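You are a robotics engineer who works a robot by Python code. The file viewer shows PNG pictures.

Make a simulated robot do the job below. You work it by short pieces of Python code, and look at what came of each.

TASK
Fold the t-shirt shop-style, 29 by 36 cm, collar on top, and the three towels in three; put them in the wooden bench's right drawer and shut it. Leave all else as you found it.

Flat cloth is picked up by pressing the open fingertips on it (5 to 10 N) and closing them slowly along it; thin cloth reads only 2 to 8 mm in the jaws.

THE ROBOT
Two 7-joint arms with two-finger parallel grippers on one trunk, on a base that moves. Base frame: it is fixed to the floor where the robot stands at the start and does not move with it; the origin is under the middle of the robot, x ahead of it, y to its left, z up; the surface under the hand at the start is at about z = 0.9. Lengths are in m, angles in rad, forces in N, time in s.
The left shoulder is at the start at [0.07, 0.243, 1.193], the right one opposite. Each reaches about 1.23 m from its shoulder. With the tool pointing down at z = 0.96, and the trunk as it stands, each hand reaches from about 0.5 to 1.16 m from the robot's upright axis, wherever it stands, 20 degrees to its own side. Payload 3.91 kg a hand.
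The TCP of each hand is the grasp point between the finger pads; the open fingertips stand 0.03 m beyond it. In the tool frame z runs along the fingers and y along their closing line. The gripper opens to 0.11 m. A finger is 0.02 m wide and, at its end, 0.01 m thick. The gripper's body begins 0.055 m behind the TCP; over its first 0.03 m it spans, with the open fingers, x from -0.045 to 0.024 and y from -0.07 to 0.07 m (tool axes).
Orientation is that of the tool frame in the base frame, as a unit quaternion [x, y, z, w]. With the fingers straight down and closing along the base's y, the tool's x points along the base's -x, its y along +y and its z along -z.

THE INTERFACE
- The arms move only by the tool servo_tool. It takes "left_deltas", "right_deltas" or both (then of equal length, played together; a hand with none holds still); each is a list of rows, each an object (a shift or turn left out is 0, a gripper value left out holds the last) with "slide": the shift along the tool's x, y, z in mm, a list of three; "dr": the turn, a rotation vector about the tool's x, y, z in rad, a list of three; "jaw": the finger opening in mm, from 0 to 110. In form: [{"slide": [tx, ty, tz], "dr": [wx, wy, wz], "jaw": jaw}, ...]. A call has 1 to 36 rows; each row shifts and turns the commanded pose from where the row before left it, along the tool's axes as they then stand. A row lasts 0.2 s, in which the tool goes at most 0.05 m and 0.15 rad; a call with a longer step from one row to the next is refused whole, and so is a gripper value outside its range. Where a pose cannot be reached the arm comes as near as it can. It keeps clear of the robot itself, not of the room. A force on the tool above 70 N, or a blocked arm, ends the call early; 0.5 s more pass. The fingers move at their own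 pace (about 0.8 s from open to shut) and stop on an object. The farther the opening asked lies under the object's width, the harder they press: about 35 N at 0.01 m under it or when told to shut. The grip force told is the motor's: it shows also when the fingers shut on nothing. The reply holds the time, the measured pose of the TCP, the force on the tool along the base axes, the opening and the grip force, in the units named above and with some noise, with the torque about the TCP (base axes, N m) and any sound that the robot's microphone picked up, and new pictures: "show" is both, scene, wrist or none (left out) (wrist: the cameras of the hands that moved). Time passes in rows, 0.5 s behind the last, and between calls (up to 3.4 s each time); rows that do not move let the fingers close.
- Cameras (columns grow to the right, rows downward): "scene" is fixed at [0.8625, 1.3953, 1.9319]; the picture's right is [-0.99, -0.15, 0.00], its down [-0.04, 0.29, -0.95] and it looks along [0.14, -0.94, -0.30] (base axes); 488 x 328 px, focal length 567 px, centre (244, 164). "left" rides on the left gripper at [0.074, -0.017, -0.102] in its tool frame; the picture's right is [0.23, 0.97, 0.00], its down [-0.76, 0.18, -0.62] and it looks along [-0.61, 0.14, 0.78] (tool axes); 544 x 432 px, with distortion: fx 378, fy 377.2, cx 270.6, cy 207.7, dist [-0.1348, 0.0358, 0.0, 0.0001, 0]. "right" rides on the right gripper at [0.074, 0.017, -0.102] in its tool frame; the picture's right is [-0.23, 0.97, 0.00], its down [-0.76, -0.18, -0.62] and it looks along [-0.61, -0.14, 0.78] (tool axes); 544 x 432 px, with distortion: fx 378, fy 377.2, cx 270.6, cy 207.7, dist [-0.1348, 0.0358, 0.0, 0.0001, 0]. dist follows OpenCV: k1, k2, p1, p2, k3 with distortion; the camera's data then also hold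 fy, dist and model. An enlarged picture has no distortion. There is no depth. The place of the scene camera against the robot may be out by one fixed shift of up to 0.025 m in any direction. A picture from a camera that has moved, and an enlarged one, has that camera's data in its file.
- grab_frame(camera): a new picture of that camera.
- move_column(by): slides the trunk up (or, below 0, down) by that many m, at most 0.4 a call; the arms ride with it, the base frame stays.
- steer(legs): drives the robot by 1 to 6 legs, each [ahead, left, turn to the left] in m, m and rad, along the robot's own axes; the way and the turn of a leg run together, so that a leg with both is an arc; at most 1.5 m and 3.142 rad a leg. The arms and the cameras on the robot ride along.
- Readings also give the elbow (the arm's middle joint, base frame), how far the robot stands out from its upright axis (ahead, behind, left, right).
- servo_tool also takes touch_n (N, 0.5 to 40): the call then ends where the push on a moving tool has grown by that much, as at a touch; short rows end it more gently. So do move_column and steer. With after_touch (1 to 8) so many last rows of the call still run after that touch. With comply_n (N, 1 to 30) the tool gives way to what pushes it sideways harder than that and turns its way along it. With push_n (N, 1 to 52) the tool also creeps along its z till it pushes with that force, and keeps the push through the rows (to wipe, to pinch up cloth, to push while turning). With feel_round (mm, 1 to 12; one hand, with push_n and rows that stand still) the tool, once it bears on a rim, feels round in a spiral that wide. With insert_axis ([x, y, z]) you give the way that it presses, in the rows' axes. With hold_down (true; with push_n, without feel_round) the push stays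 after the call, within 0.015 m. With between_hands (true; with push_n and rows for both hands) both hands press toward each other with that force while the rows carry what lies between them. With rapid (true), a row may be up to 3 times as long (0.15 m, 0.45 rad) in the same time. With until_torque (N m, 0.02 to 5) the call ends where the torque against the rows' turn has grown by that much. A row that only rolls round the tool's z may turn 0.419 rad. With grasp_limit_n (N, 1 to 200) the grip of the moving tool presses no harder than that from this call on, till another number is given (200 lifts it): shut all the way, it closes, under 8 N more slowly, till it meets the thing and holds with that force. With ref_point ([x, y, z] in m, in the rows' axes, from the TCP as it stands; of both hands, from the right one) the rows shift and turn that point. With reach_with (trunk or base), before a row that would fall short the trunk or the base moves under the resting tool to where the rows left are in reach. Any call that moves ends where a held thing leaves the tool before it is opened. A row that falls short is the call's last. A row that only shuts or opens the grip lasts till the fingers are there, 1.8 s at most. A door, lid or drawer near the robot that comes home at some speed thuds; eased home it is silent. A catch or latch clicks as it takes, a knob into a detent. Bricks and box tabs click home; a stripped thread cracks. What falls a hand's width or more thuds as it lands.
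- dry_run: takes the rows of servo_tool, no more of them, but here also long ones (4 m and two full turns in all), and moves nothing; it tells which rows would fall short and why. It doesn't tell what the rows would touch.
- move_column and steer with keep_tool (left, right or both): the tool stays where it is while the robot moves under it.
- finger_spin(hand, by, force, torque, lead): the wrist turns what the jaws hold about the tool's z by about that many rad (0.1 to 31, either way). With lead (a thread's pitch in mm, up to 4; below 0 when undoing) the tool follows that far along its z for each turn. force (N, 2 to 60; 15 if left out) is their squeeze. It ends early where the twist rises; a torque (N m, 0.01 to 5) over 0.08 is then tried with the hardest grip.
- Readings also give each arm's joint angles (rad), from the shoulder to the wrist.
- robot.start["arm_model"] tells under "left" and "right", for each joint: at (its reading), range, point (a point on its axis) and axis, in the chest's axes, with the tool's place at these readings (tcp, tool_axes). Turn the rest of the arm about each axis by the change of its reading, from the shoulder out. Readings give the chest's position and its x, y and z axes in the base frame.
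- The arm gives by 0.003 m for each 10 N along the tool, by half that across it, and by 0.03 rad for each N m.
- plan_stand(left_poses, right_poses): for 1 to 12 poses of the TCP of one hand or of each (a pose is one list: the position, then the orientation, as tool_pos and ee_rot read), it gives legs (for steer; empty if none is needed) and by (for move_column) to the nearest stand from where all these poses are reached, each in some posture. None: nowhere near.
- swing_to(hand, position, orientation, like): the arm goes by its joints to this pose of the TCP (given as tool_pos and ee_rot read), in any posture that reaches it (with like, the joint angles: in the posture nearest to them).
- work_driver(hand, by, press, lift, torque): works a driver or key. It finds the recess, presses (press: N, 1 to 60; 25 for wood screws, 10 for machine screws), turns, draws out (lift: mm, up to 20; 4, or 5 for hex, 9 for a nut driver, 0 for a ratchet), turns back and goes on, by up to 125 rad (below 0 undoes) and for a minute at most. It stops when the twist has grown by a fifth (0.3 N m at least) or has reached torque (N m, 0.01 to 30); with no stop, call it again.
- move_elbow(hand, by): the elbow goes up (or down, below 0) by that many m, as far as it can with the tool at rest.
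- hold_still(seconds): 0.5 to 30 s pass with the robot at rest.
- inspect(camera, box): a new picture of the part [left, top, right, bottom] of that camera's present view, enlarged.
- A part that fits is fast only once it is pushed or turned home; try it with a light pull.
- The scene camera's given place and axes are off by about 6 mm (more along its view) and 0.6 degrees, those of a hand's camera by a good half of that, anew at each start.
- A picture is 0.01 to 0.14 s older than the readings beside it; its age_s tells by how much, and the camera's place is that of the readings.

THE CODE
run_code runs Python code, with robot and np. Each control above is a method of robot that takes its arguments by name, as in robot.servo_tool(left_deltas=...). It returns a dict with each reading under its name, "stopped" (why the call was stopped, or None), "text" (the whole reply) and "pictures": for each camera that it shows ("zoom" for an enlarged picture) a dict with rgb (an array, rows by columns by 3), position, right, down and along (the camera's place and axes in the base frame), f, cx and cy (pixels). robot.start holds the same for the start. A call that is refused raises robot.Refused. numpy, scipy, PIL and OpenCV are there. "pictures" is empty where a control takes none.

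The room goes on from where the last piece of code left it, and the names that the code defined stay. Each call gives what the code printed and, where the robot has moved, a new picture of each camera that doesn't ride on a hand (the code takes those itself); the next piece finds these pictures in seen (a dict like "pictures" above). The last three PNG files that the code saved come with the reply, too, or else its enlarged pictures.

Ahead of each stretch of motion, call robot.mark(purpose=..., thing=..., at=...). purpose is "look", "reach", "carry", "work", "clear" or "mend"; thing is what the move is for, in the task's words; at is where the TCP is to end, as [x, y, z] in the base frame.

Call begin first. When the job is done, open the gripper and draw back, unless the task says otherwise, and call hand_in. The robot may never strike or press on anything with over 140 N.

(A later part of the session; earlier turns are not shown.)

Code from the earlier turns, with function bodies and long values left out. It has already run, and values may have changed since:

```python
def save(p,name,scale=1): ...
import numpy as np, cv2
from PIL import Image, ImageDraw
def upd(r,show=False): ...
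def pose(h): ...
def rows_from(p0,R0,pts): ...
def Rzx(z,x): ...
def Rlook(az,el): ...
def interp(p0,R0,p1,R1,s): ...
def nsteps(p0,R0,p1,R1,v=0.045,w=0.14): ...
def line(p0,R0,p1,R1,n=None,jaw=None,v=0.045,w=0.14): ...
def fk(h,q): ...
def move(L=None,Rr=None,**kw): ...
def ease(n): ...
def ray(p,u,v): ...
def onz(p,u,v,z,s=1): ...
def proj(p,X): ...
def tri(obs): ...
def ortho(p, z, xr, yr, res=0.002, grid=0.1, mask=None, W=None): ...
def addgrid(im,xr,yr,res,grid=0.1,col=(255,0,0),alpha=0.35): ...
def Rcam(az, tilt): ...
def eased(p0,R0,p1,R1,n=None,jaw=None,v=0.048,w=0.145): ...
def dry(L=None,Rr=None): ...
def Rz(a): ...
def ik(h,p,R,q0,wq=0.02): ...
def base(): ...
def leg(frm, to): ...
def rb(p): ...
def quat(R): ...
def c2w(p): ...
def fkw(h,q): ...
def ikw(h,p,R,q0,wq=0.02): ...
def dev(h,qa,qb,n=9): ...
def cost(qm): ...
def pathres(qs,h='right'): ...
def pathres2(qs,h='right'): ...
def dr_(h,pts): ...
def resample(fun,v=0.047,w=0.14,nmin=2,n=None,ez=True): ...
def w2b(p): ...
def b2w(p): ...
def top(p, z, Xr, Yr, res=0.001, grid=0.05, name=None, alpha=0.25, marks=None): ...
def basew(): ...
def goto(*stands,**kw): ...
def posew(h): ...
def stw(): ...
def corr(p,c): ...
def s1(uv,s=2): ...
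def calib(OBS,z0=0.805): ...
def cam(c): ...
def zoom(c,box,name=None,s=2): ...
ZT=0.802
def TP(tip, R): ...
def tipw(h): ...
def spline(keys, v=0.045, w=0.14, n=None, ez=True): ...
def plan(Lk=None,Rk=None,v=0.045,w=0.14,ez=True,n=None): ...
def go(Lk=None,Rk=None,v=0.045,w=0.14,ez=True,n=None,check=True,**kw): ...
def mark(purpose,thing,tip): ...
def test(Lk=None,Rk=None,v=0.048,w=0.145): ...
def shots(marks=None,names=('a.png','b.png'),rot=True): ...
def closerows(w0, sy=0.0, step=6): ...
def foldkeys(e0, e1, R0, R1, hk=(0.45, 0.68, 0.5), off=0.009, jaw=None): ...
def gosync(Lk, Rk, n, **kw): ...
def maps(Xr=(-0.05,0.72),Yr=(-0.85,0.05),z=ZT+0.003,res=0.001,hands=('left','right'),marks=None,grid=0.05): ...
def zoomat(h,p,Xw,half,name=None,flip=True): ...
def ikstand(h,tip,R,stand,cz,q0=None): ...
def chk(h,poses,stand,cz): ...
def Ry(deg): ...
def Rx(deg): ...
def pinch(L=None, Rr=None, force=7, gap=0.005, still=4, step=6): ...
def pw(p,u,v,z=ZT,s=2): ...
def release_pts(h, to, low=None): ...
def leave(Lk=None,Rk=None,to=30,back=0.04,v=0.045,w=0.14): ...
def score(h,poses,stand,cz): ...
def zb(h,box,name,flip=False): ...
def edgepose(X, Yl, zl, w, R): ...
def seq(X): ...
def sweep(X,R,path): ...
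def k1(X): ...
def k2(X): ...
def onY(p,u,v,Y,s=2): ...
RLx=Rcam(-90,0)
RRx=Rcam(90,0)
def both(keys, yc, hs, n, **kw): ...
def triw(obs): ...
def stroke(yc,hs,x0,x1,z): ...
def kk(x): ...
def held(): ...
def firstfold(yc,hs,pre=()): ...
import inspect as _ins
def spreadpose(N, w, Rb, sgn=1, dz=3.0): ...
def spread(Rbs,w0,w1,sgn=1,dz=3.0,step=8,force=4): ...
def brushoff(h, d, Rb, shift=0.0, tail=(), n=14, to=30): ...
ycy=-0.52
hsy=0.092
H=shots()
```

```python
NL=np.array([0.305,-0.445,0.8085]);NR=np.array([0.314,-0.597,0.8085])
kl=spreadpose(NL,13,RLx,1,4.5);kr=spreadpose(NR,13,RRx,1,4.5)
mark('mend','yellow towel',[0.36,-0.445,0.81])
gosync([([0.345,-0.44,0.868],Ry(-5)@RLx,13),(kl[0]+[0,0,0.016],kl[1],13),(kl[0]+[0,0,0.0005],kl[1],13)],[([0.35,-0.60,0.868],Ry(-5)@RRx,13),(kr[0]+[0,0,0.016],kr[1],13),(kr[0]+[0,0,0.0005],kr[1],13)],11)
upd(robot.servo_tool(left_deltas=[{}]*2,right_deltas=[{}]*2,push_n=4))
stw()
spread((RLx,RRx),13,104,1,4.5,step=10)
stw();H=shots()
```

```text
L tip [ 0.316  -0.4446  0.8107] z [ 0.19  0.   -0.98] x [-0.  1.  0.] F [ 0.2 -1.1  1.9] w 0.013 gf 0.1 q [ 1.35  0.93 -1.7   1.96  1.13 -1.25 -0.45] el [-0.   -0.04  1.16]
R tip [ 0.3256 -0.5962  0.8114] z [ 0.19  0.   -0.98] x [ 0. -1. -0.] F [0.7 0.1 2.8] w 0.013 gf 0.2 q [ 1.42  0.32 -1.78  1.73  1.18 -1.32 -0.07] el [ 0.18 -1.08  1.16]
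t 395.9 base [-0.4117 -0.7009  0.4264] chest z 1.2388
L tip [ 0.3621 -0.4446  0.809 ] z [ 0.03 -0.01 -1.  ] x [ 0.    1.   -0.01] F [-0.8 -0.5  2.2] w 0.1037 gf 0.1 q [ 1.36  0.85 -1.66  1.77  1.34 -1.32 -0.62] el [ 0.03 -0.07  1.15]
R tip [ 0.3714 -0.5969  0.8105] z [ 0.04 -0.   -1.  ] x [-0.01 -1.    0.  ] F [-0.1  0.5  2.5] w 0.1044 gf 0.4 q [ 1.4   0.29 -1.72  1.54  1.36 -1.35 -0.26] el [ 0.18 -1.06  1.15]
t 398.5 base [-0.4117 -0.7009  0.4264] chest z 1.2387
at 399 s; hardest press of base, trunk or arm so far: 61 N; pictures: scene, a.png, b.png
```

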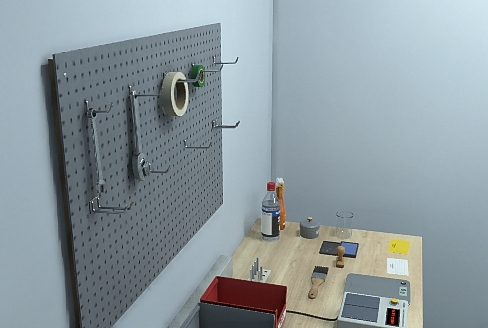

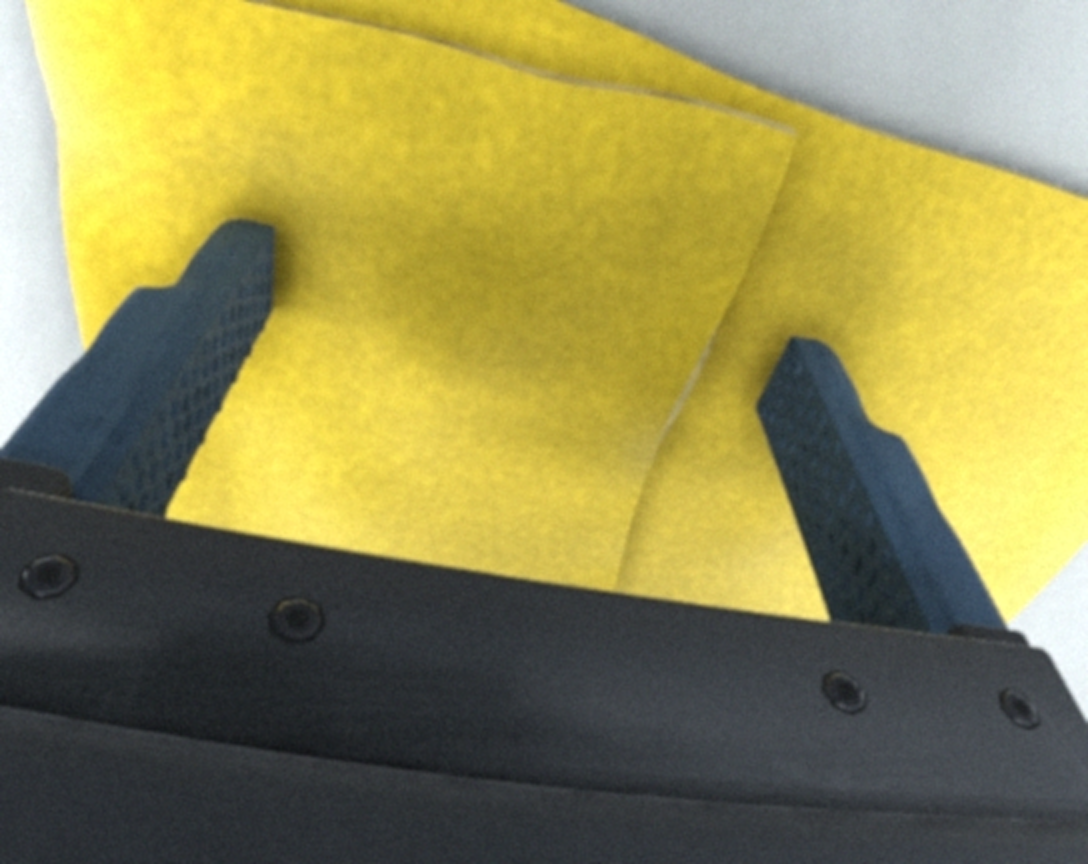

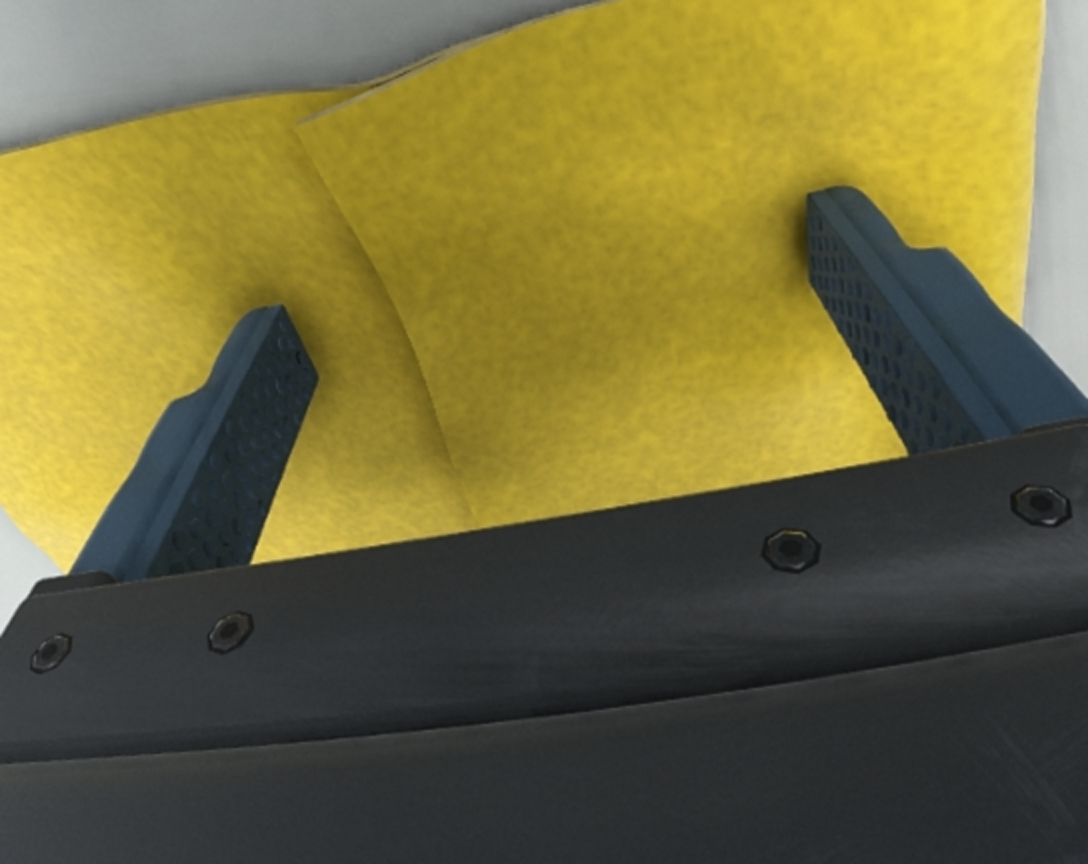

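```python
print('flap edge',pw(H['left'],796,131,0.808),pw(H['left'],625,570,0.808),pw(H['right'],298,125,0.808),'fold',pw(H['left'],60,150,0.81),pw(H['right'],1040,100,0.81))
pl0,Rl=tipw('left');pr0,Rr_=tipw('right')
mark('reach','yellow towel',[0.525,-0.423,0.805])
gosync([(pl0+[0,0,0.025],Rl,104),([0.44,-0.432,0.875],RLx,60),([0.51,-0.423,0.875],RLx,34)],[(pr0+[0,0,0.025],Rr_,104),([0.445,-0.612,0.875],RRx,60),([0.515,-0.622,0.875],RRx,34)],10)
stw();M=maps(Xr=(0.3,0.62),Yr=(-0.72,-0.32),z=ZT+0.003,res=0.0005,grid=0.02)
Image.fromarray(np.hstack([np.array(Image.open('a.png')),np.array(Image.open('b.png'))])).save('c.png');H=shots()
```

```text
flap edge [ 0.3961 -0.3979  0.808 ] [ 0.4012 -0.5177  0.808 ] [ 0.4083 -0.6398  0.808 ] fold [ 0.2704 -0.4267  0.81  ] [ 0.2779 -0.6178  0.81  ]
L tip [ 0.5095 -0.4237  0.8749] z [ 0.    0.01 -1.  ] x [-0.    1.    0.01] F [-0.1 -0.   0.2] w 0.0338 gf 0.1 q [ 1.43  0.69 -1.6   1.38  1.47 -1.43 -0.87] el [ 0.09 -0.14  1.18]
R tip [ 0.5147 -0.6211  0.8752] z [ 0.  0. -1.] x [ 0. -1. -0.] F [0.6 0.2 0.3] w 0.0335 gf 0.2 q [ 1.46  0.21 -1.66  1.17  1.5  -1.42 -0.59] el [ 0.19 -1.01  1.18]
t 401.0 base [-0.4117 -0.7009  0.4264] chest z 1.2398
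at 401 s; hardest press of base, trunk or arm so far: 61 N; pictures: scene, c.png, a.png, b.png
```

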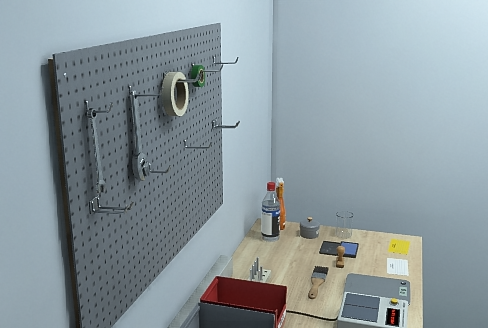

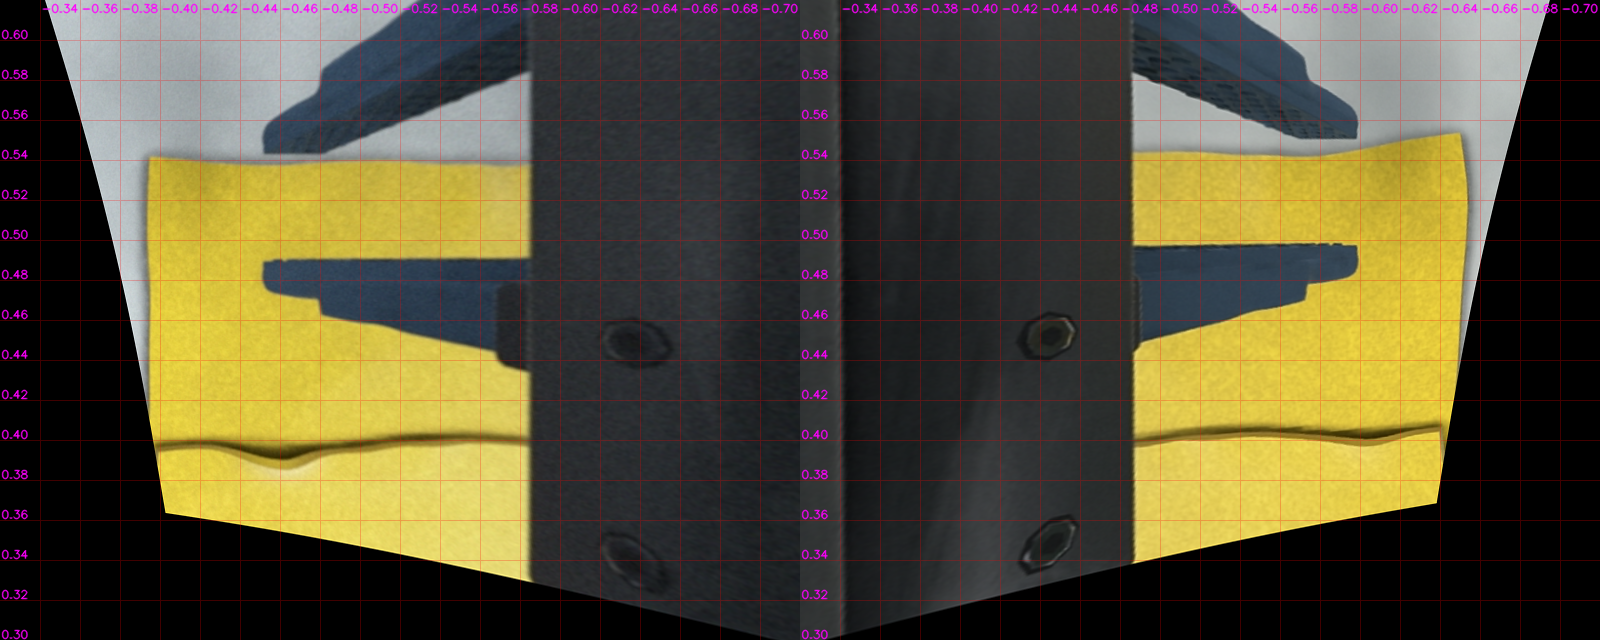

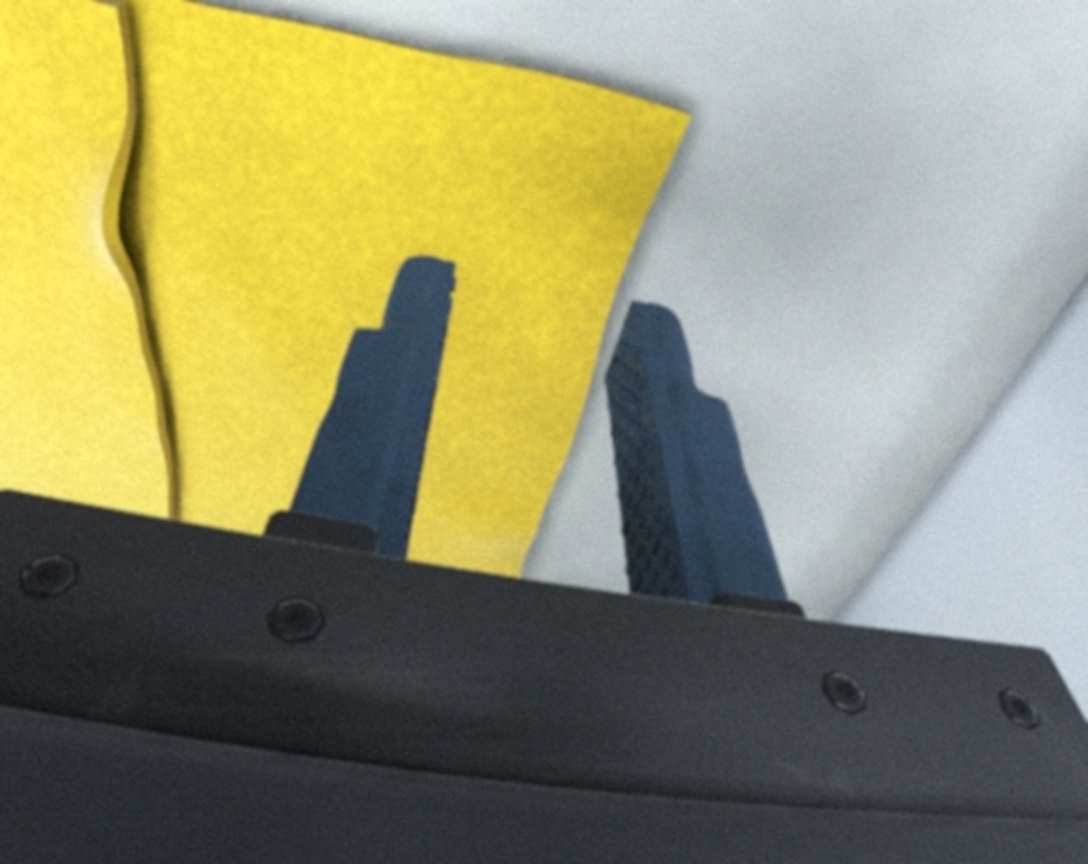

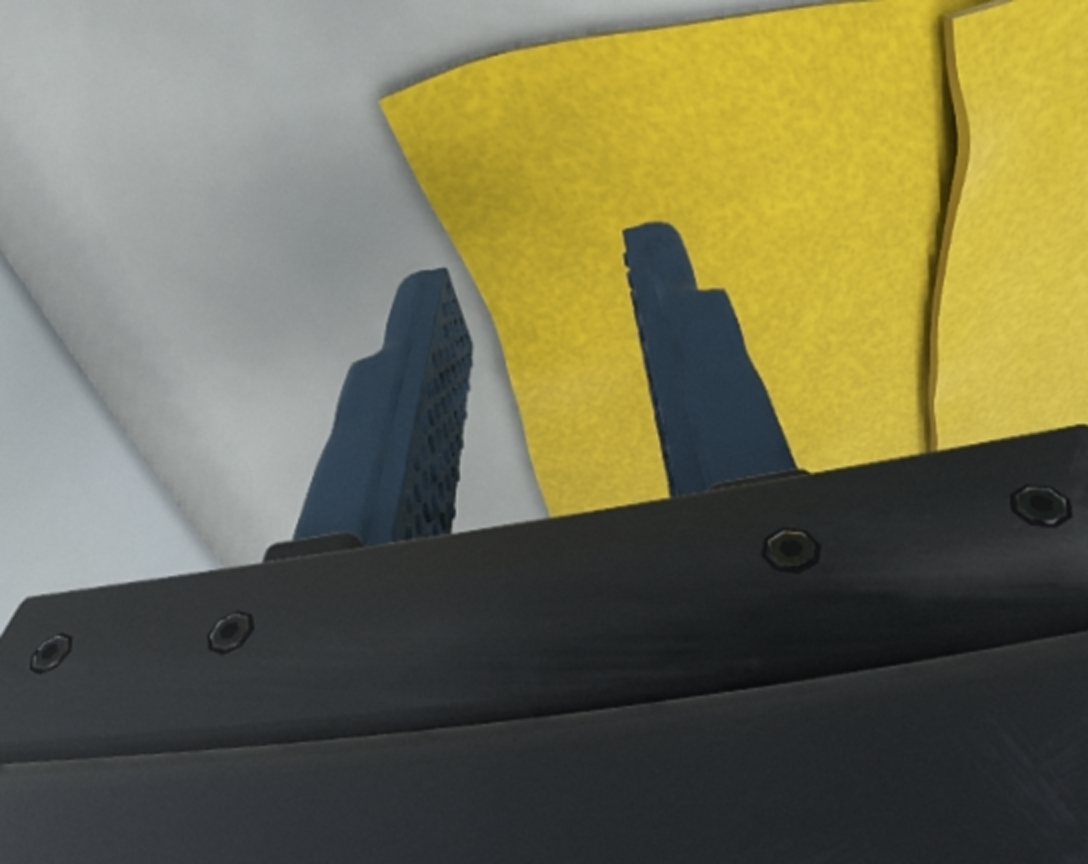

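```python
pl=np.array([0.539-0.0055-0.017,-0.423,ZT+0.003]);pr=np.array([0.5485-0.0055-0.017,-0.622,ZT+0.003])
RRa=Rz(np.radians(8))@RRx;RLa=Rz(np.radians(-3))@RLx
r=pinch((pl,RLa,34,-0.7),(pr,RRa,34,0.7),force=8)
stw()
if held():
    e0l,Rl=tipw('left');e0r,Rr_=tipw('right')
    e1l=np.array([0.317,-0.423,0.829]);e1r=np.array([0.324,-0.619,0.829])
    Lk=foldkeys(e0l,e1l,Rl,Ry(-42)@RLx,hk=(0.56,0.80,0.62),off=0)
    Rk=foldkeys(e0r,e1r,Rr_,Ry(-42)@RRx,hk=(0.56,0.80,0.62),off=0)
    mark('work','yellow towel',e1l)
    gosync(Lk,Rk,18)
    stw()
H=shots()
```

```text
contact {'left': (array([ 0.5171, -0.4232,  0.8035]), [-0.2, 2.1, 7.1]), 'right': (array([ 0.526 , -0.622 ,  0.8047]), [0.8, 0.3, 7.2])}
L tip [ 0.5072 -0.4243  0.804 ] z [ 0.01 -0.01 -1.  ] x [ 0.06  1.   -0.01] F [ 2.4 -3.6  7.6] w 0.004 gf 34.7 q [ 1.36  0.67 -1.62  1.34  1.44 -1.34 -0.94] el [ 0.09 -0.15  1.14]
R tip [ 0.5164 -0.6223  0.8052] z [ 0.01  0.01 -1.  ] x [ 0.15 -0.99 -0.01] F [2.5 4.6 8.4] w 0.004 gf 35.4 q [ 1.39  0.18 -1.68  1.11  1.46 -1.35 -0.77] el [ 0.19 -1.    1.14]
t 405.2 base [-0.4117 -0.7009  0.4264] chest z 1.24
L tip [ 0.3167 -0.4223  0.8262] z [ 0.66 -0.   -0.75] x [0.01 1.   0.  ] F [ 0.7 -1.7  0.1] w 0.0036 gf 34.8 q [ 1.21  1.06 -1.67  2.15  0.44 -1.11 -0.16] el [-0.07 -0.    1.13]
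R tip [ 0.3233 -0.6189  0.8256] z [ 0.66 -0.01 -0.75] x [-0. -1.  0.] F [0.8 1.8 0.8] w 0.004 gf 34.8 q [ 1.41  0.37 -1.88  1.94  0.55 -1.42  0.25] el [ 0.17 -1.1   1.14]
t 409.1 base [-0.4117 -0.7009  0.4264] chest z 1.2389
at 409 s; hardest press of base, trunk or arm so far: 61 N; pictures: scene, a.png, b.png
```

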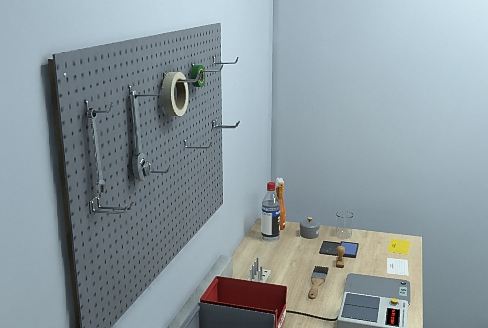

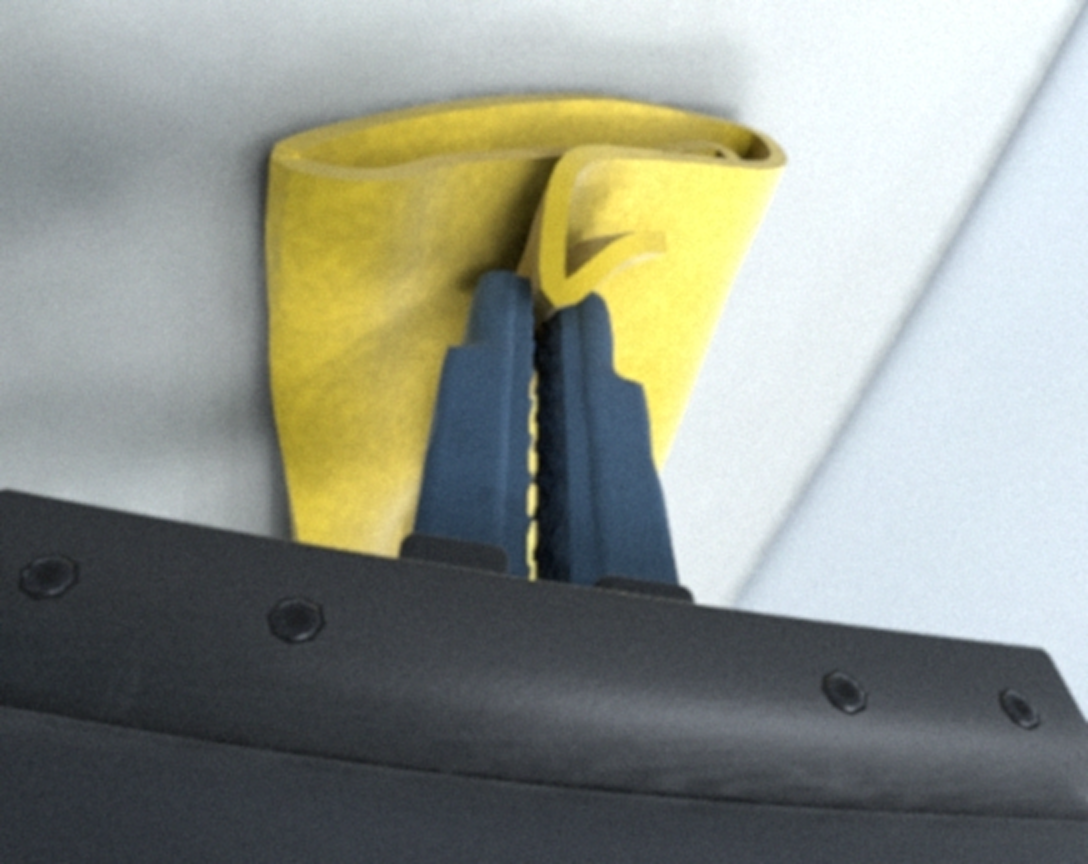

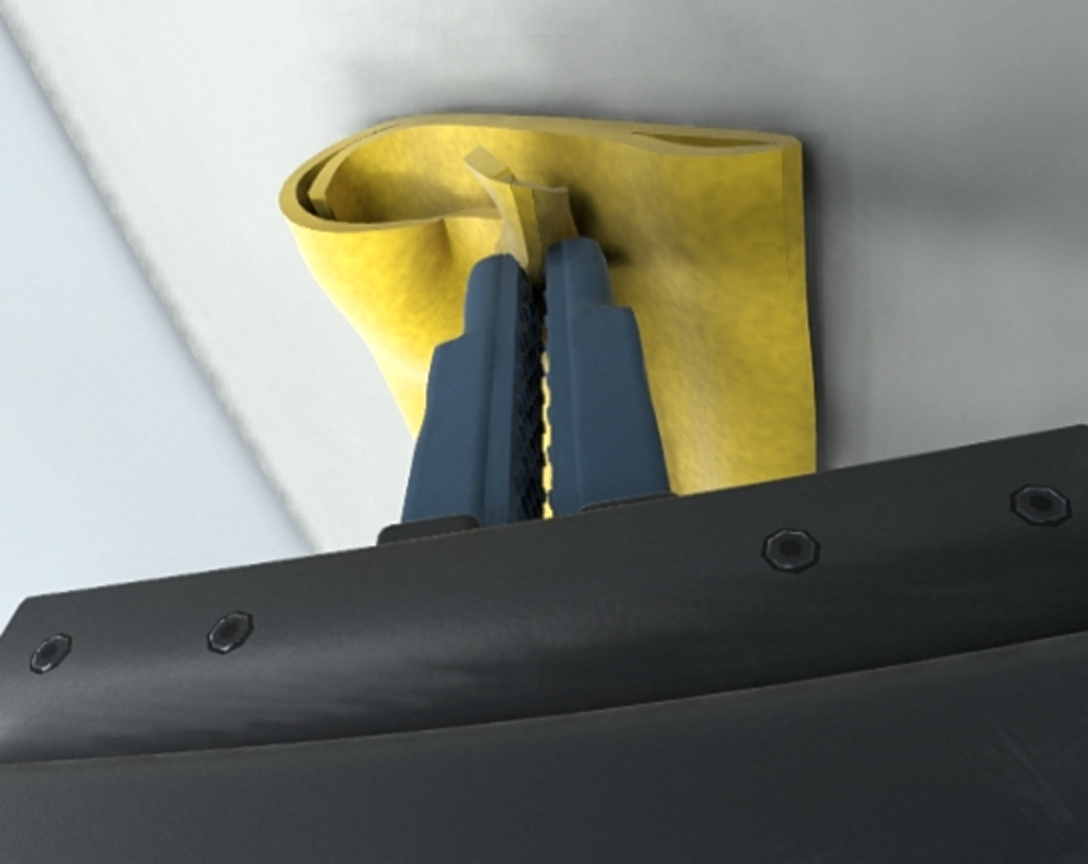

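```python
print('f1',pw(H['left'],272,150,0.806),pw(H['right'],800,140,0.806),'f2',pw(H['left'],786,160,0.812),pw(H['right'],280,200,0.818))
mark('clear','yellow towel',[0.31,-0.44,0.90])
leave([([0.285,-0.43,0.885],Ry(-22)@RLx,30),([0.31,-0.436,0.905],Ry(-3)@RLx,14)],[([0.29,-0.615,0.885],Ry(-22)@RRx,30),([0.315,-0.612,0.905],Ry(-3)@RRx,14)],to=36)
stw();M=maps(Xr=(0.2,0.5),Yr=(-0.72,-0.32),z=0.816,res=0.0005,grid=0.02)
Image.fromarray(np.hstack([np.array(Image.open('a.png')),np.array(Image.open('b.png'))])).save('c.png');H=shots()
```

```text
f1 [ 0.2686 -0.3923  0.806 ] [ 0.2787 -0.6457  0.806 ] f2 [ 0.418  -0.4017  0.812 ] [ 0.4378 -0.6253  0.818 ]
L tip [ 0.3101 -0.4351  0.9038] z [ 0.06 -0.   -1.  ] x [-0.  1. -0.] F [ 0.  -0.1  0.4] w 0.0137 gf 0.0 q [ 1.42  0.95 -1.59  1.97  1.38 -1.44 -0.55] el [-0.01 -0.04  1.19]
R tip [ 0.3152 -0.6121  0.9044] z [ 0.06 -0.   -1.  ] x [ 0. -1.  0.] F [0.6 0.3 0.3] w 0.0137 gf 0.2 q [ 1.46  0.37 -1.64  1.77  1.38 -1.47 -0.16] el [ 0.17 -1.1   1.18]
t 412.5 base [-0.4117 -0.7009  0.4264] chest z 1.2387
at 413 s; hardest press of base, trunk or arm so far: 61 N; pictures: scene, c.png, a.png, b.png
```

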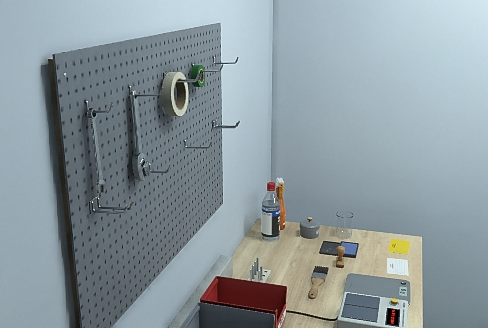

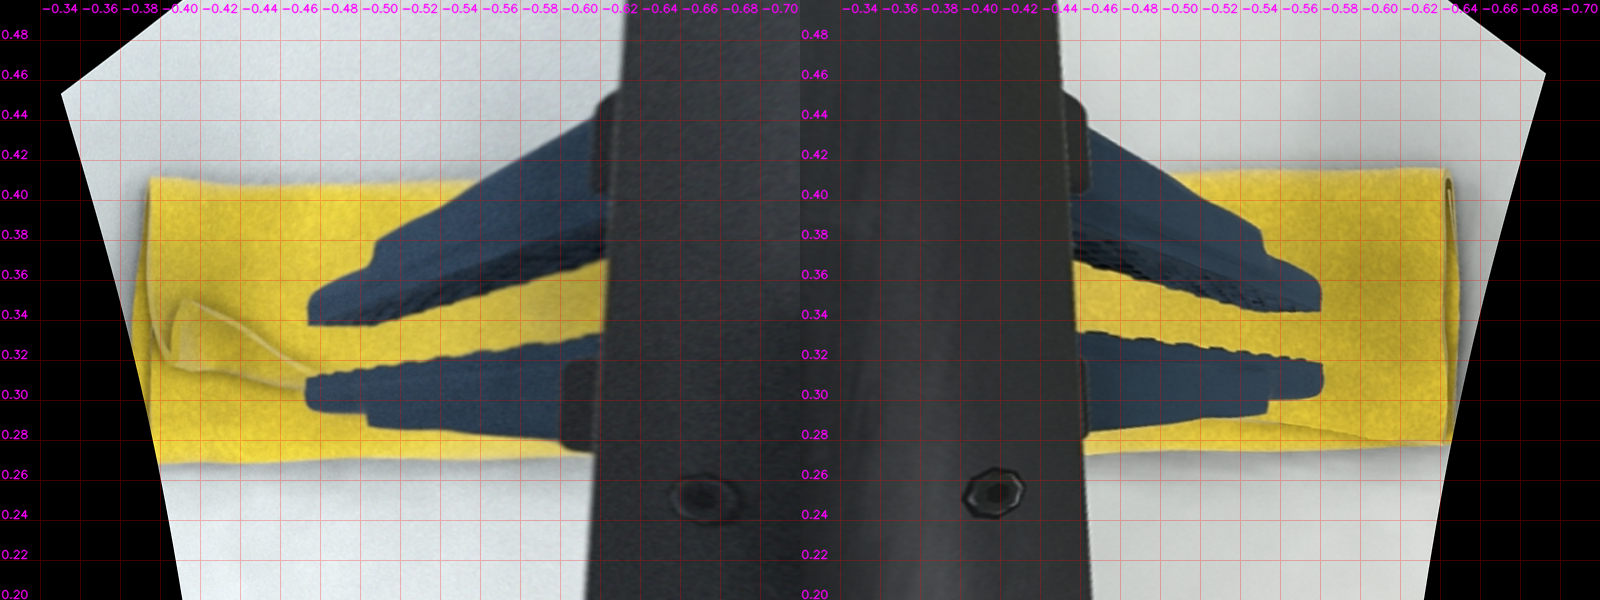

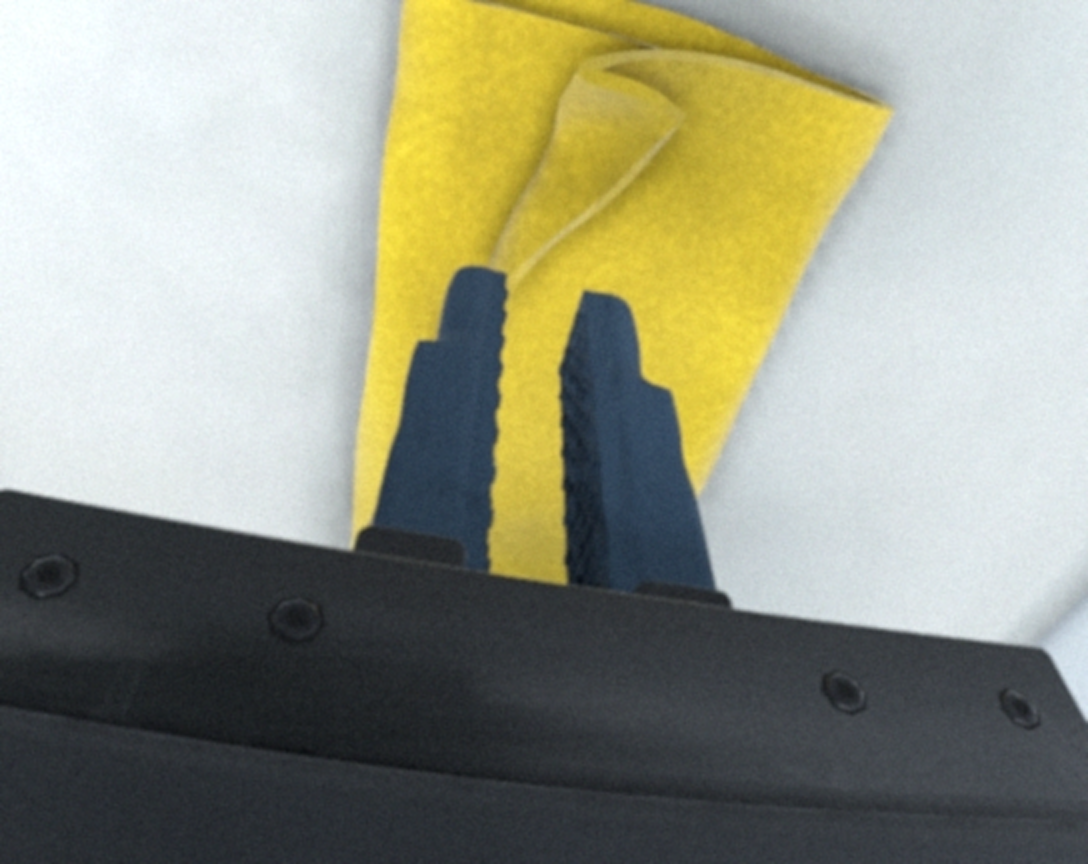

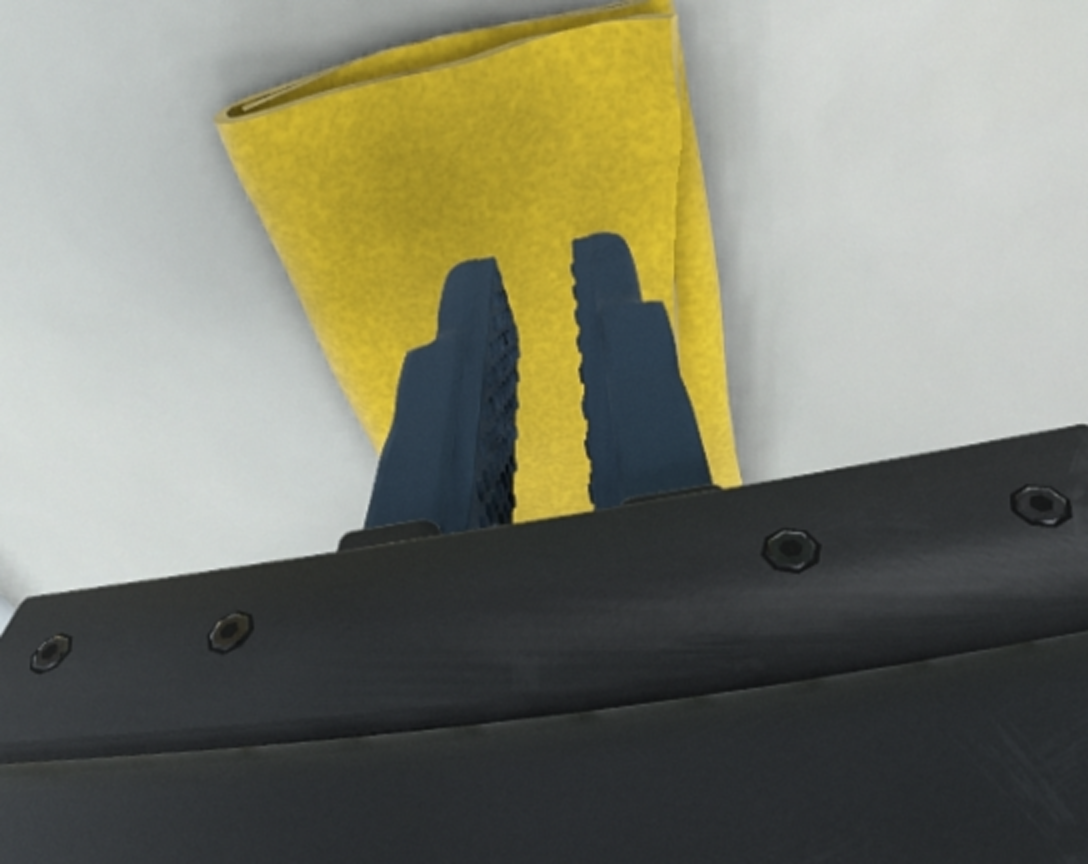

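```python
NL=np.array([0.377,-0.420,0.8115])
kl=spreadpose(NL,13,RLx,-1,4.0)
mark('mend','yellow towel',[0.32,-0.42,0.815])
go([(kl[0]+[-0.002,0,0.035],kl[1],13),(kl[0]+[0,0,0.001],kl[1],13)],None,n=8)
upd(robot.servo_tool(left_deltas=[{}]*2,push_n=4))
stw()
spread((RLx,None),13,106,-1,4.0,step=10)
stw();H=shots()
```

```text
L tip [ 0.3652 -0.4196  0.8134] z [-0.18  0.   -0.98] x [-0.  1.  0.] F [ 0.7 -0.3  3.2] w 0.0126 gf 0.0 q [ 1.34  0.82 -1.62  1.64  1.52 -1.48 -0.75] el [ 0.04 -0.08  1.15]
R tip [ 0.3153 -0.6117  0.9046] z [ 0.06 -0.   -1.  ] x [ 0. -1.  0.] F [0.6 0.5 0.2] w 0.0137 gf 0.0 q [ 1.46  0.37 -1.64  1.76  1.38 -1.47 -0.16] el [ 0.17 -1.1   1.18]
t 415.7 base [-0.4117 -0.7009  0.4264] chest z 1.2386
L tip [ 0.3185 -0.4195  0.8126] z [-0.03 -0.   -1.  ] x [ 0.  1. -0.] F [ 1.2 -0.   2.9] w 0.1062 gf 0.1 q [ 1.32  0.92 -1.62  1.84  1.37 -1.38 -0.63] el [ 0.   -0.05  1.15]
R tip [ 0.3154 -0.6116  0.9046] z [ 0.06 -0.   -1.  ] x [ 0. -1.  0.] F [0.5 0.3 0.3] w 0.0137 gf 0.0 q [ 1.46  0.37 -1.64  1.76  1.38 -1.47 -0.16] el [ 0.17 -1.1   1.18]
t 418.3 base [-0.4117 -0.7009  0.4264] chest z 1.2386
at 418 s; hardest press of base, trunk or arm so far: 61 N; pictures: scene, a.png, b.png
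```

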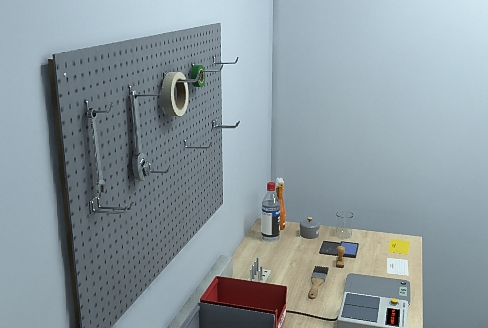

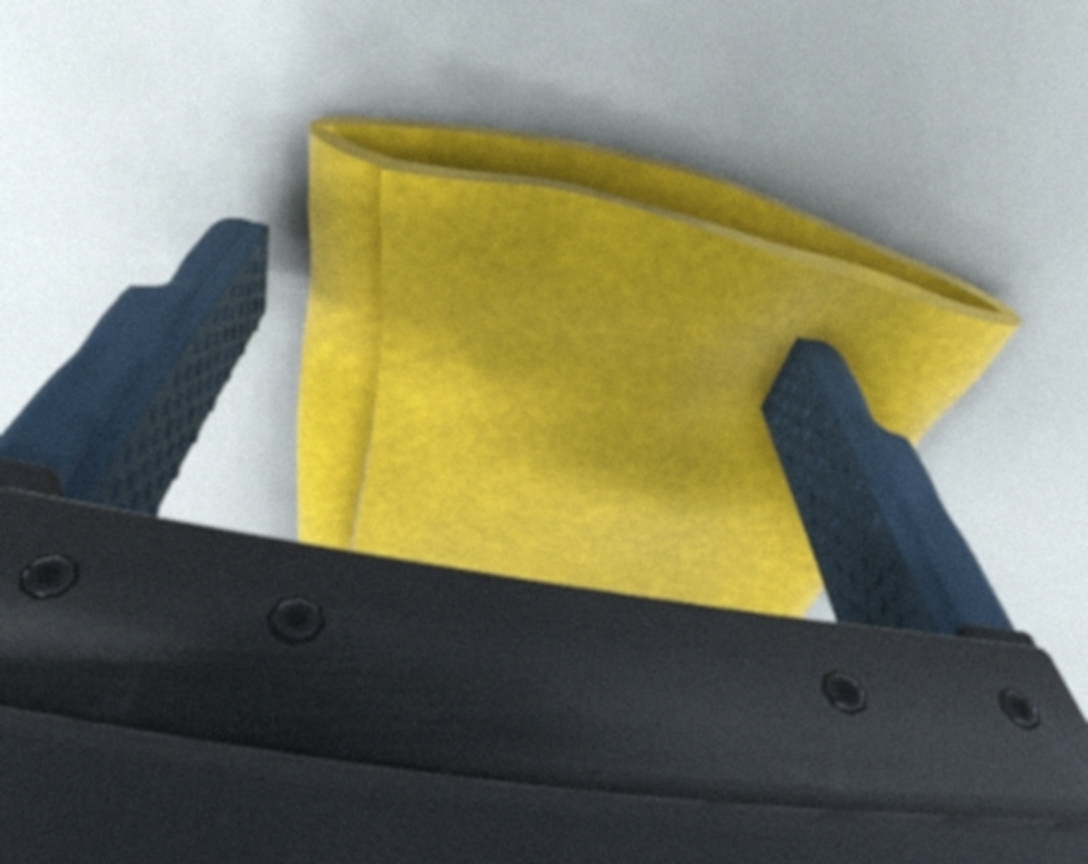

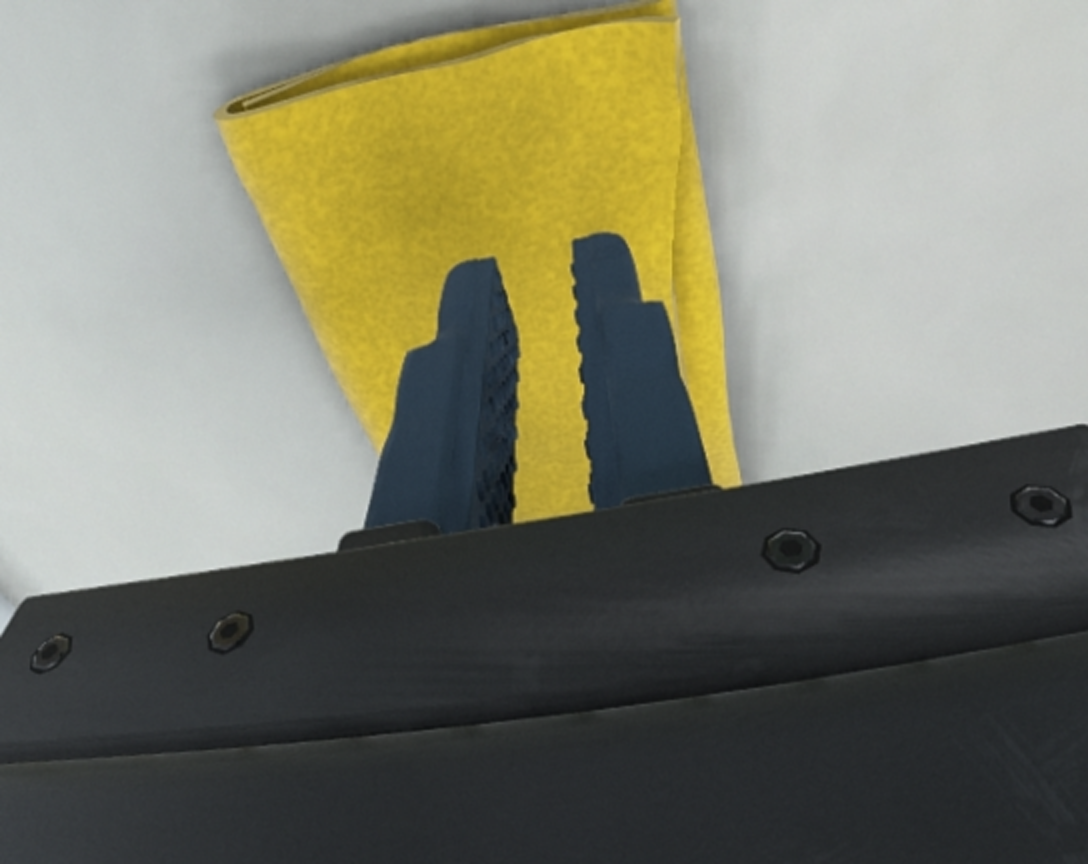

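```python
Z90=Rz(np.pi/2)
for st in[(-0.50,-0.30,90),(-0.55,-0.25,80)]:
    print(st)
    chk('right',[([-0.12,0.45,0.90],Z90@Ry(-70)@RRx),([-0.12,0.72,0.795],Z90@Ry(-72)@RRx),([-0.12,0.5,0.795],Z90@Ry(-72)@RRx),([-0.12,0.30,0.795],Z90@Ry(-72)@RRx)],st,1.24)
print('front sweep')
for st,yc in[((-0.75,-0.40,0),-0.5),((-0.72,-0.35,-10),-0.5),((-0.72,-0.45,-20),-0.785),((-0.75,-0.6,-10),-0.785)]:
    print(st,yc)
    chk('left',[([-0.04,yc+0.085,0.795],Ry(-52)@RLx),([0.0,yc+0.085,0.805],Ry(-52)@RLx),([0.03,yc+0.085,1.0],Ry(-20)@RLx)],st,1.24)
    chk('right',[([-0.04,yc-0.085,0.795],Ry(-52)@RRx),([0.0,yc-0.085,0.805],Ry(-52)@RRx),([0.03,yc-0.085,1.0],Ry(-20)@RRx)],st,1.24)
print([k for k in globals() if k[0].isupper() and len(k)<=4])
```

```text
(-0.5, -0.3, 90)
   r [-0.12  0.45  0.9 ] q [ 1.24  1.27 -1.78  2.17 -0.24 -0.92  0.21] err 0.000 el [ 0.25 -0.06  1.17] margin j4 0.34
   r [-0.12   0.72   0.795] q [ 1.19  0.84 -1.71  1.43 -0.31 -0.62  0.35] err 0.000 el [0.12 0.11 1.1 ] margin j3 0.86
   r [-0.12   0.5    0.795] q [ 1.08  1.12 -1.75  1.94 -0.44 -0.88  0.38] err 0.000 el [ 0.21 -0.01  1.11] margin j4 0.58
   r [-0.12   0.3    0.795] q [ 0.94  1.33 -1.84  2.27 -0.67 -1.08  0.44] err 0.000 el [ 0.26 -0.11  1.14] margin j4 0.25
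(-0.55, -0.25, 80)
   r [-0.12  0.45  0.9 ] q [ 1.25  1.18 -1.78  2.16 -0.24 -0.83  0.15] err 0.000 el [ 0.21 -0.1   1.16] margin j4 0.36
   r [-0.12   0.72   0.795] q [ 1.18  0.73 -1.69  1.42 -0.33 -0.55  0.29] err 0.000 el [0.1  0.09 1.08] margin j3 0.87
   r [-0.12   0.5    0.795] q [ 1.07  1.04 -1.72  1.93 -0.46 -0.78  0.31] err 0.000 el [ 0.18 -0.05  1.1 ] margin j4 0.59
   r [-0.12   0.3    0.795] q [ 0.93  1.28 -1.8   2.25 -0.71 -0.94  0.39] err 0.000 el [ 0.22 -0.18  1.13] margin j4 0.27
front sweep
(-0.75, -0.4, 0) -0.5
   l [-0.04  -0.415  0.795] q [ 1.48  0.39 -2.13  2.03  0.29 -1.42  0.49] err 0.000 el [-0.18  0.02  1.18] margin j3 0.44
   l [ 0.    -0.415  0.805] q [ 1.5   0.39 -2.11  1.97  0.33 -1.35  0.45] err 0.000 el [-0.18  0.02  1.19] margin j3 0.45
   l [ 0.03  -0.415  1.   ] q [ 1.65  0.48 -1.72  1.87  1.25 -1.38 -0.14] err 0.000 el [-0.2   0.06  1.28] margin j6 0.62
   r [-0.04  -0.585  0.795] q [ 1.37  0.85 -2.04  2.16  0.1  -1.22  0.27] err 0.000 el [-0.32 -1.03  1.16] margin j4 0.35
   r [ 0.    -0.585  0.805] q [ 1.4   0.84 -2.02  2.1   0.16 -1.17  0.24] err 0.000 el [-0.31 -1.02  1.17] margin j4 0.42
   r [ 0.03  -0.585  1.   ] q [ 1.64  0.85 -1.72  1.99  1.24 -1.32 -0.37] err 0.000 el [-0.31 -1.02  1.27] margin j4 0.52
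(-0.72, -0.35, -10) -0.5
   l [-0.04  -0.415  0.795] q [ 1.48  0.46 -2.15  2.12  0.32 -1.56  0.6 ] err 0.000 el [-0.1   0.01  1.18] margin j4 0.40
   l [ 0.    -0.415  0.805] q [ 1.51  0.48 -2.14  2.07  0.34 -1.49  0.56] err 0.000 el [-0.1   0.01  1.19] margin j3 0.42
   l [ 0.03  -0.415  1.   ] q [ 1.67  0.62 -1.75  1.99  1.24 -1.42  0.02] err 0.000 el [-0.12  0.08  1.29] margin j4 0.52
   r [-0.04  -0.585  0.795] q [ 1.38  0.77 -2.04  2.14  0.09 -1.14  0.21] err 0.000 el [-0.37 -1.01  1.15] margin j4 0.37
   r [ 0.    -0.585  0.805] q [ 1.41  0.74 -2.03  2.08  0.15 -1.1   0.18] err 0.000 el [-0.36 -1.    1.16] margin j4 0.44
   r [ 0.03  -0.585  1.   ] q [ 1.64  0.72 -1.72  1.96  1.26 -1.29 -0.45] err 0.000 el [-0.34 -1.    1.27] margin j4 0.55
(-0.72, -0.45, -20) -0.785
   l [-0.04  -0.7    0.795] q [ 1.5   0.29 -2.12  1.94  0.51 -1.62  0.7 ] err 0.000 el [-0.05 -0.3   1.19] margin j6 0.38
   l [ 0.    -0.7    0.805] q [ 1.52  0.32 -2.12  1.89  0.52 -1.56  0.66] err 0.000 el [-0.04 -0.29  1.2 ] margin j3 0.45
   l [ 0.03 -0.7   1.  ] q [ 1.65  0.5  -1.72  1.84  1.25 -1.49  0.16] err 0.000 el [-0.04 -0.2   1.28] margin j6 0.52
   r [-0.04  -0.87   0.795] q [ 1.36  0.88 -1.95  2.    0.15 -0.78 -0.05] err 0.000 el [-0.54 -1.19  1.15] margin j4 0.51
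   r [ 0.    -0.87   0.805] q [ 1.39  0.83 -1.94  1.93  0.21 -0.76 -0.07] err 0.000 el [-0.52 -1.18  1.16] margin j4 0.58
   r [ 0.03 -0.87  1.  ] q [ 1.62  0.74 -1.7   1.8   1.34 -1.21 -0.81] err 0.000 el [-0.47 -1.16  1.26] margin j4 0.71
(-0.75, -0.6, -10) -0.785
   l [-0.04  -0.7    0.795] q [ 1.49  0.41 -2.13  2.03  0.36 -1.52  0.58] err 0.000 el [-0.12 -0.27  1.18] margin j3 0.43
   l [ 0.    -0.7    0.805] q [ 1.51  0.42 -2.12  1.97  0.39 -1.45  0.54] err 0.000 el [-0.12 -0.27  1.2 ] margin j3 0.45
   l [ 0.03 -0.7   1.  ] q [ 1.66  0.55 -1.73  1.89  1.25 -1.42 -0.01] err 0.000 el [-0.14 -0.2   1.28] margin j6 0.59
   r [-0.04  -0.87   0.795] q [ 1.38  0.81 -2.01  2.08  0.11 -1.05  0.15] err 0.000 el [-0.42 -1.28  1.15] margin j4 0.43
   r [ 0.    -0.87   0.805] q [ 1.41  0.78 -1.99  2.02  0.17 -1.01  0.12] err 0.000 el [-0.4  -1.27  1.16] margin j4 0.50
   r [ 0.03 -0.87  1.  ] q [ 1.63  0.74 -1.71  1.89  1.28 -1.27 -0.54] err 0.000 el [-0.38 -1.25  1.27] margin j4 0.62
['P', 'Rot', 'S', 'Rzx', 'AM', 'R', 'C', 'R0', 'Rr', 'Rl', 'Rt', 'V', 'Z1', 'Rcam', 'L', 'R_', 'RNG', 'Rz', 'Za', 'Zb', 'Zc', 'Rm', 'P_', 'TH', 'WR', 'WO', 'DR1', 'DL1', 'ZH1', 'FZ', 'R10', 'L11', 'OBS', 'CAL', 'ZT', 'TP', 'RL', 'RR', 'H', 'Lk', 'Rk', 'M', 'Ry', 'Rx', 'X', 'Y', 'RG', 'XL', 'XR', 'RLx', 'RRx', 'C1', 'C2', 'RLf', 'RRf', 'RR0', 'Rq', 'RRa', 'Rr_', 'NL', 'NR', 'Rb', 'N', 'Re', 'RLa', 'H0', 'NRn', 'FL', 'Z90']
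at 418 s; hardest press of base, trunk or arm so far: 61 N; pictures: none, as the robot has not moved
```

```python
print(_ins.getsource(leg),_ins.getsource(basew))
def rel(key,stand):
    # the pose that the hand must take now so that it is at key after the drive to stand
    b=basew();a=np.radians(b[2]-stand[2]);M_=Rz(a)
    p=M_@(np.array(key[0],float)-[stand[0],stand[1],0])+[b[0],b[1],0]
    return (p,M_@key[1],*key[2:])
S1=(-0.58,-0.27,78)
kR=rel(([-0.18,0.40,0.98],Z90@Ry(-58)@RRx,60),S1);kL=rel(([-0.62,0.42,1.06],Z90@Ry(-30)@RLx,76),S1)
print(kR[0],kL[0])
pl0,Rl=tipw('left');pr0,Rr_=tipw('right')
mark('reach','drawer handle',[-0.12,0.70,0.80])
gosync([(pl0+[0,0,0.035],Rl,106),kL],[(pr0+[0,-0.02,0.02],Rr_,30),kR],14)
stw()
goto(S1);stw();H=shots()
```

```text
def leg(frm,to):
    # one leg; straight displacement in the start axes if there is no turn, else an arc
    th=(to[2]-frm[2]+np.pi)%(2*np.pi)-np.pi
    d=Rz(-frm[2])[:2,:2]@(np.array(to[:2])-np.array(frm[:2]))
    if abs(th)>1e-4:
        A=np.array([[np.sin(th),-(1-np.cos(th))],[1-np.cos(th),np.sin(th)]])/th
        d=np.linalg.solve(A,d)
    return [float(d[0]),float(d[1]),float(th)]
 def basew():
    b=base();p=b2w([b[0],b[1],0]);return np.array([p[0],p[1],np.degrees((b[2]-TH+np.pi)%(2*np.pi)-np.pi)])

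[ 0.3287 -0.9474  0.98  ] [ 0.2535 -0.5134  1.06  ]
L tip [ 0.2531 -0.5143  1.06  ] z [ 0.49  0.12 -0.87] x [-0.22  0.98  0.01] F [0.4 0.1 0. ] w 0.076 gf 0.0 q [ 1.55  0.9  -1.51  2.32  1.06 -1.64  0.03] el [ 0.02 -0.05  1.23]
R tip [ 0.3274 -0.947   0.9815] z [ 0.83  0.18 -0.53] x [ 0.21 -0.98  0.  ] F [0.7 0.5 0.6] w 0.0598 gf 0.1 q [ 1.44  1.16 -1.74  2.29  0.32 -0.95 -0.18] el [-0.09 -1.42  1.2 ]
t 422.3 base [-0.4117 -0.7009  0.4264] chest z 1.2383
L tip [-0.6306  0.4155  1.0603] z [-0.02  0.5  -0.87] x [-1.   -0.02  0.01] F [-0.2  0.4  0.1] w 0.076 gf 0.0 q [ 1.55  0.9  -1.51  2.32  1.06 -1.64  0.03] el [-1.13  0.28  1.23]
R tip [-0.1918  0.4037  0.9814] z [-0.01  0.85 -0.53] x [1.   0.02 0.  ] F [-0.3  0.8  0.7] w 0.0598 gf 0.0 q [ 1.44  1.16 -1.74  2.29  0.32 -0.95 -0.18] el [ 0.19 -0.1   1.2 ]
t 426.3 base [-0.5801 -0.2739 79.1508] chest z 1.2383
at 426 s; hardest press of base, trunk or arm so far: 61 N; pictures: scene, a.png, b.png
```

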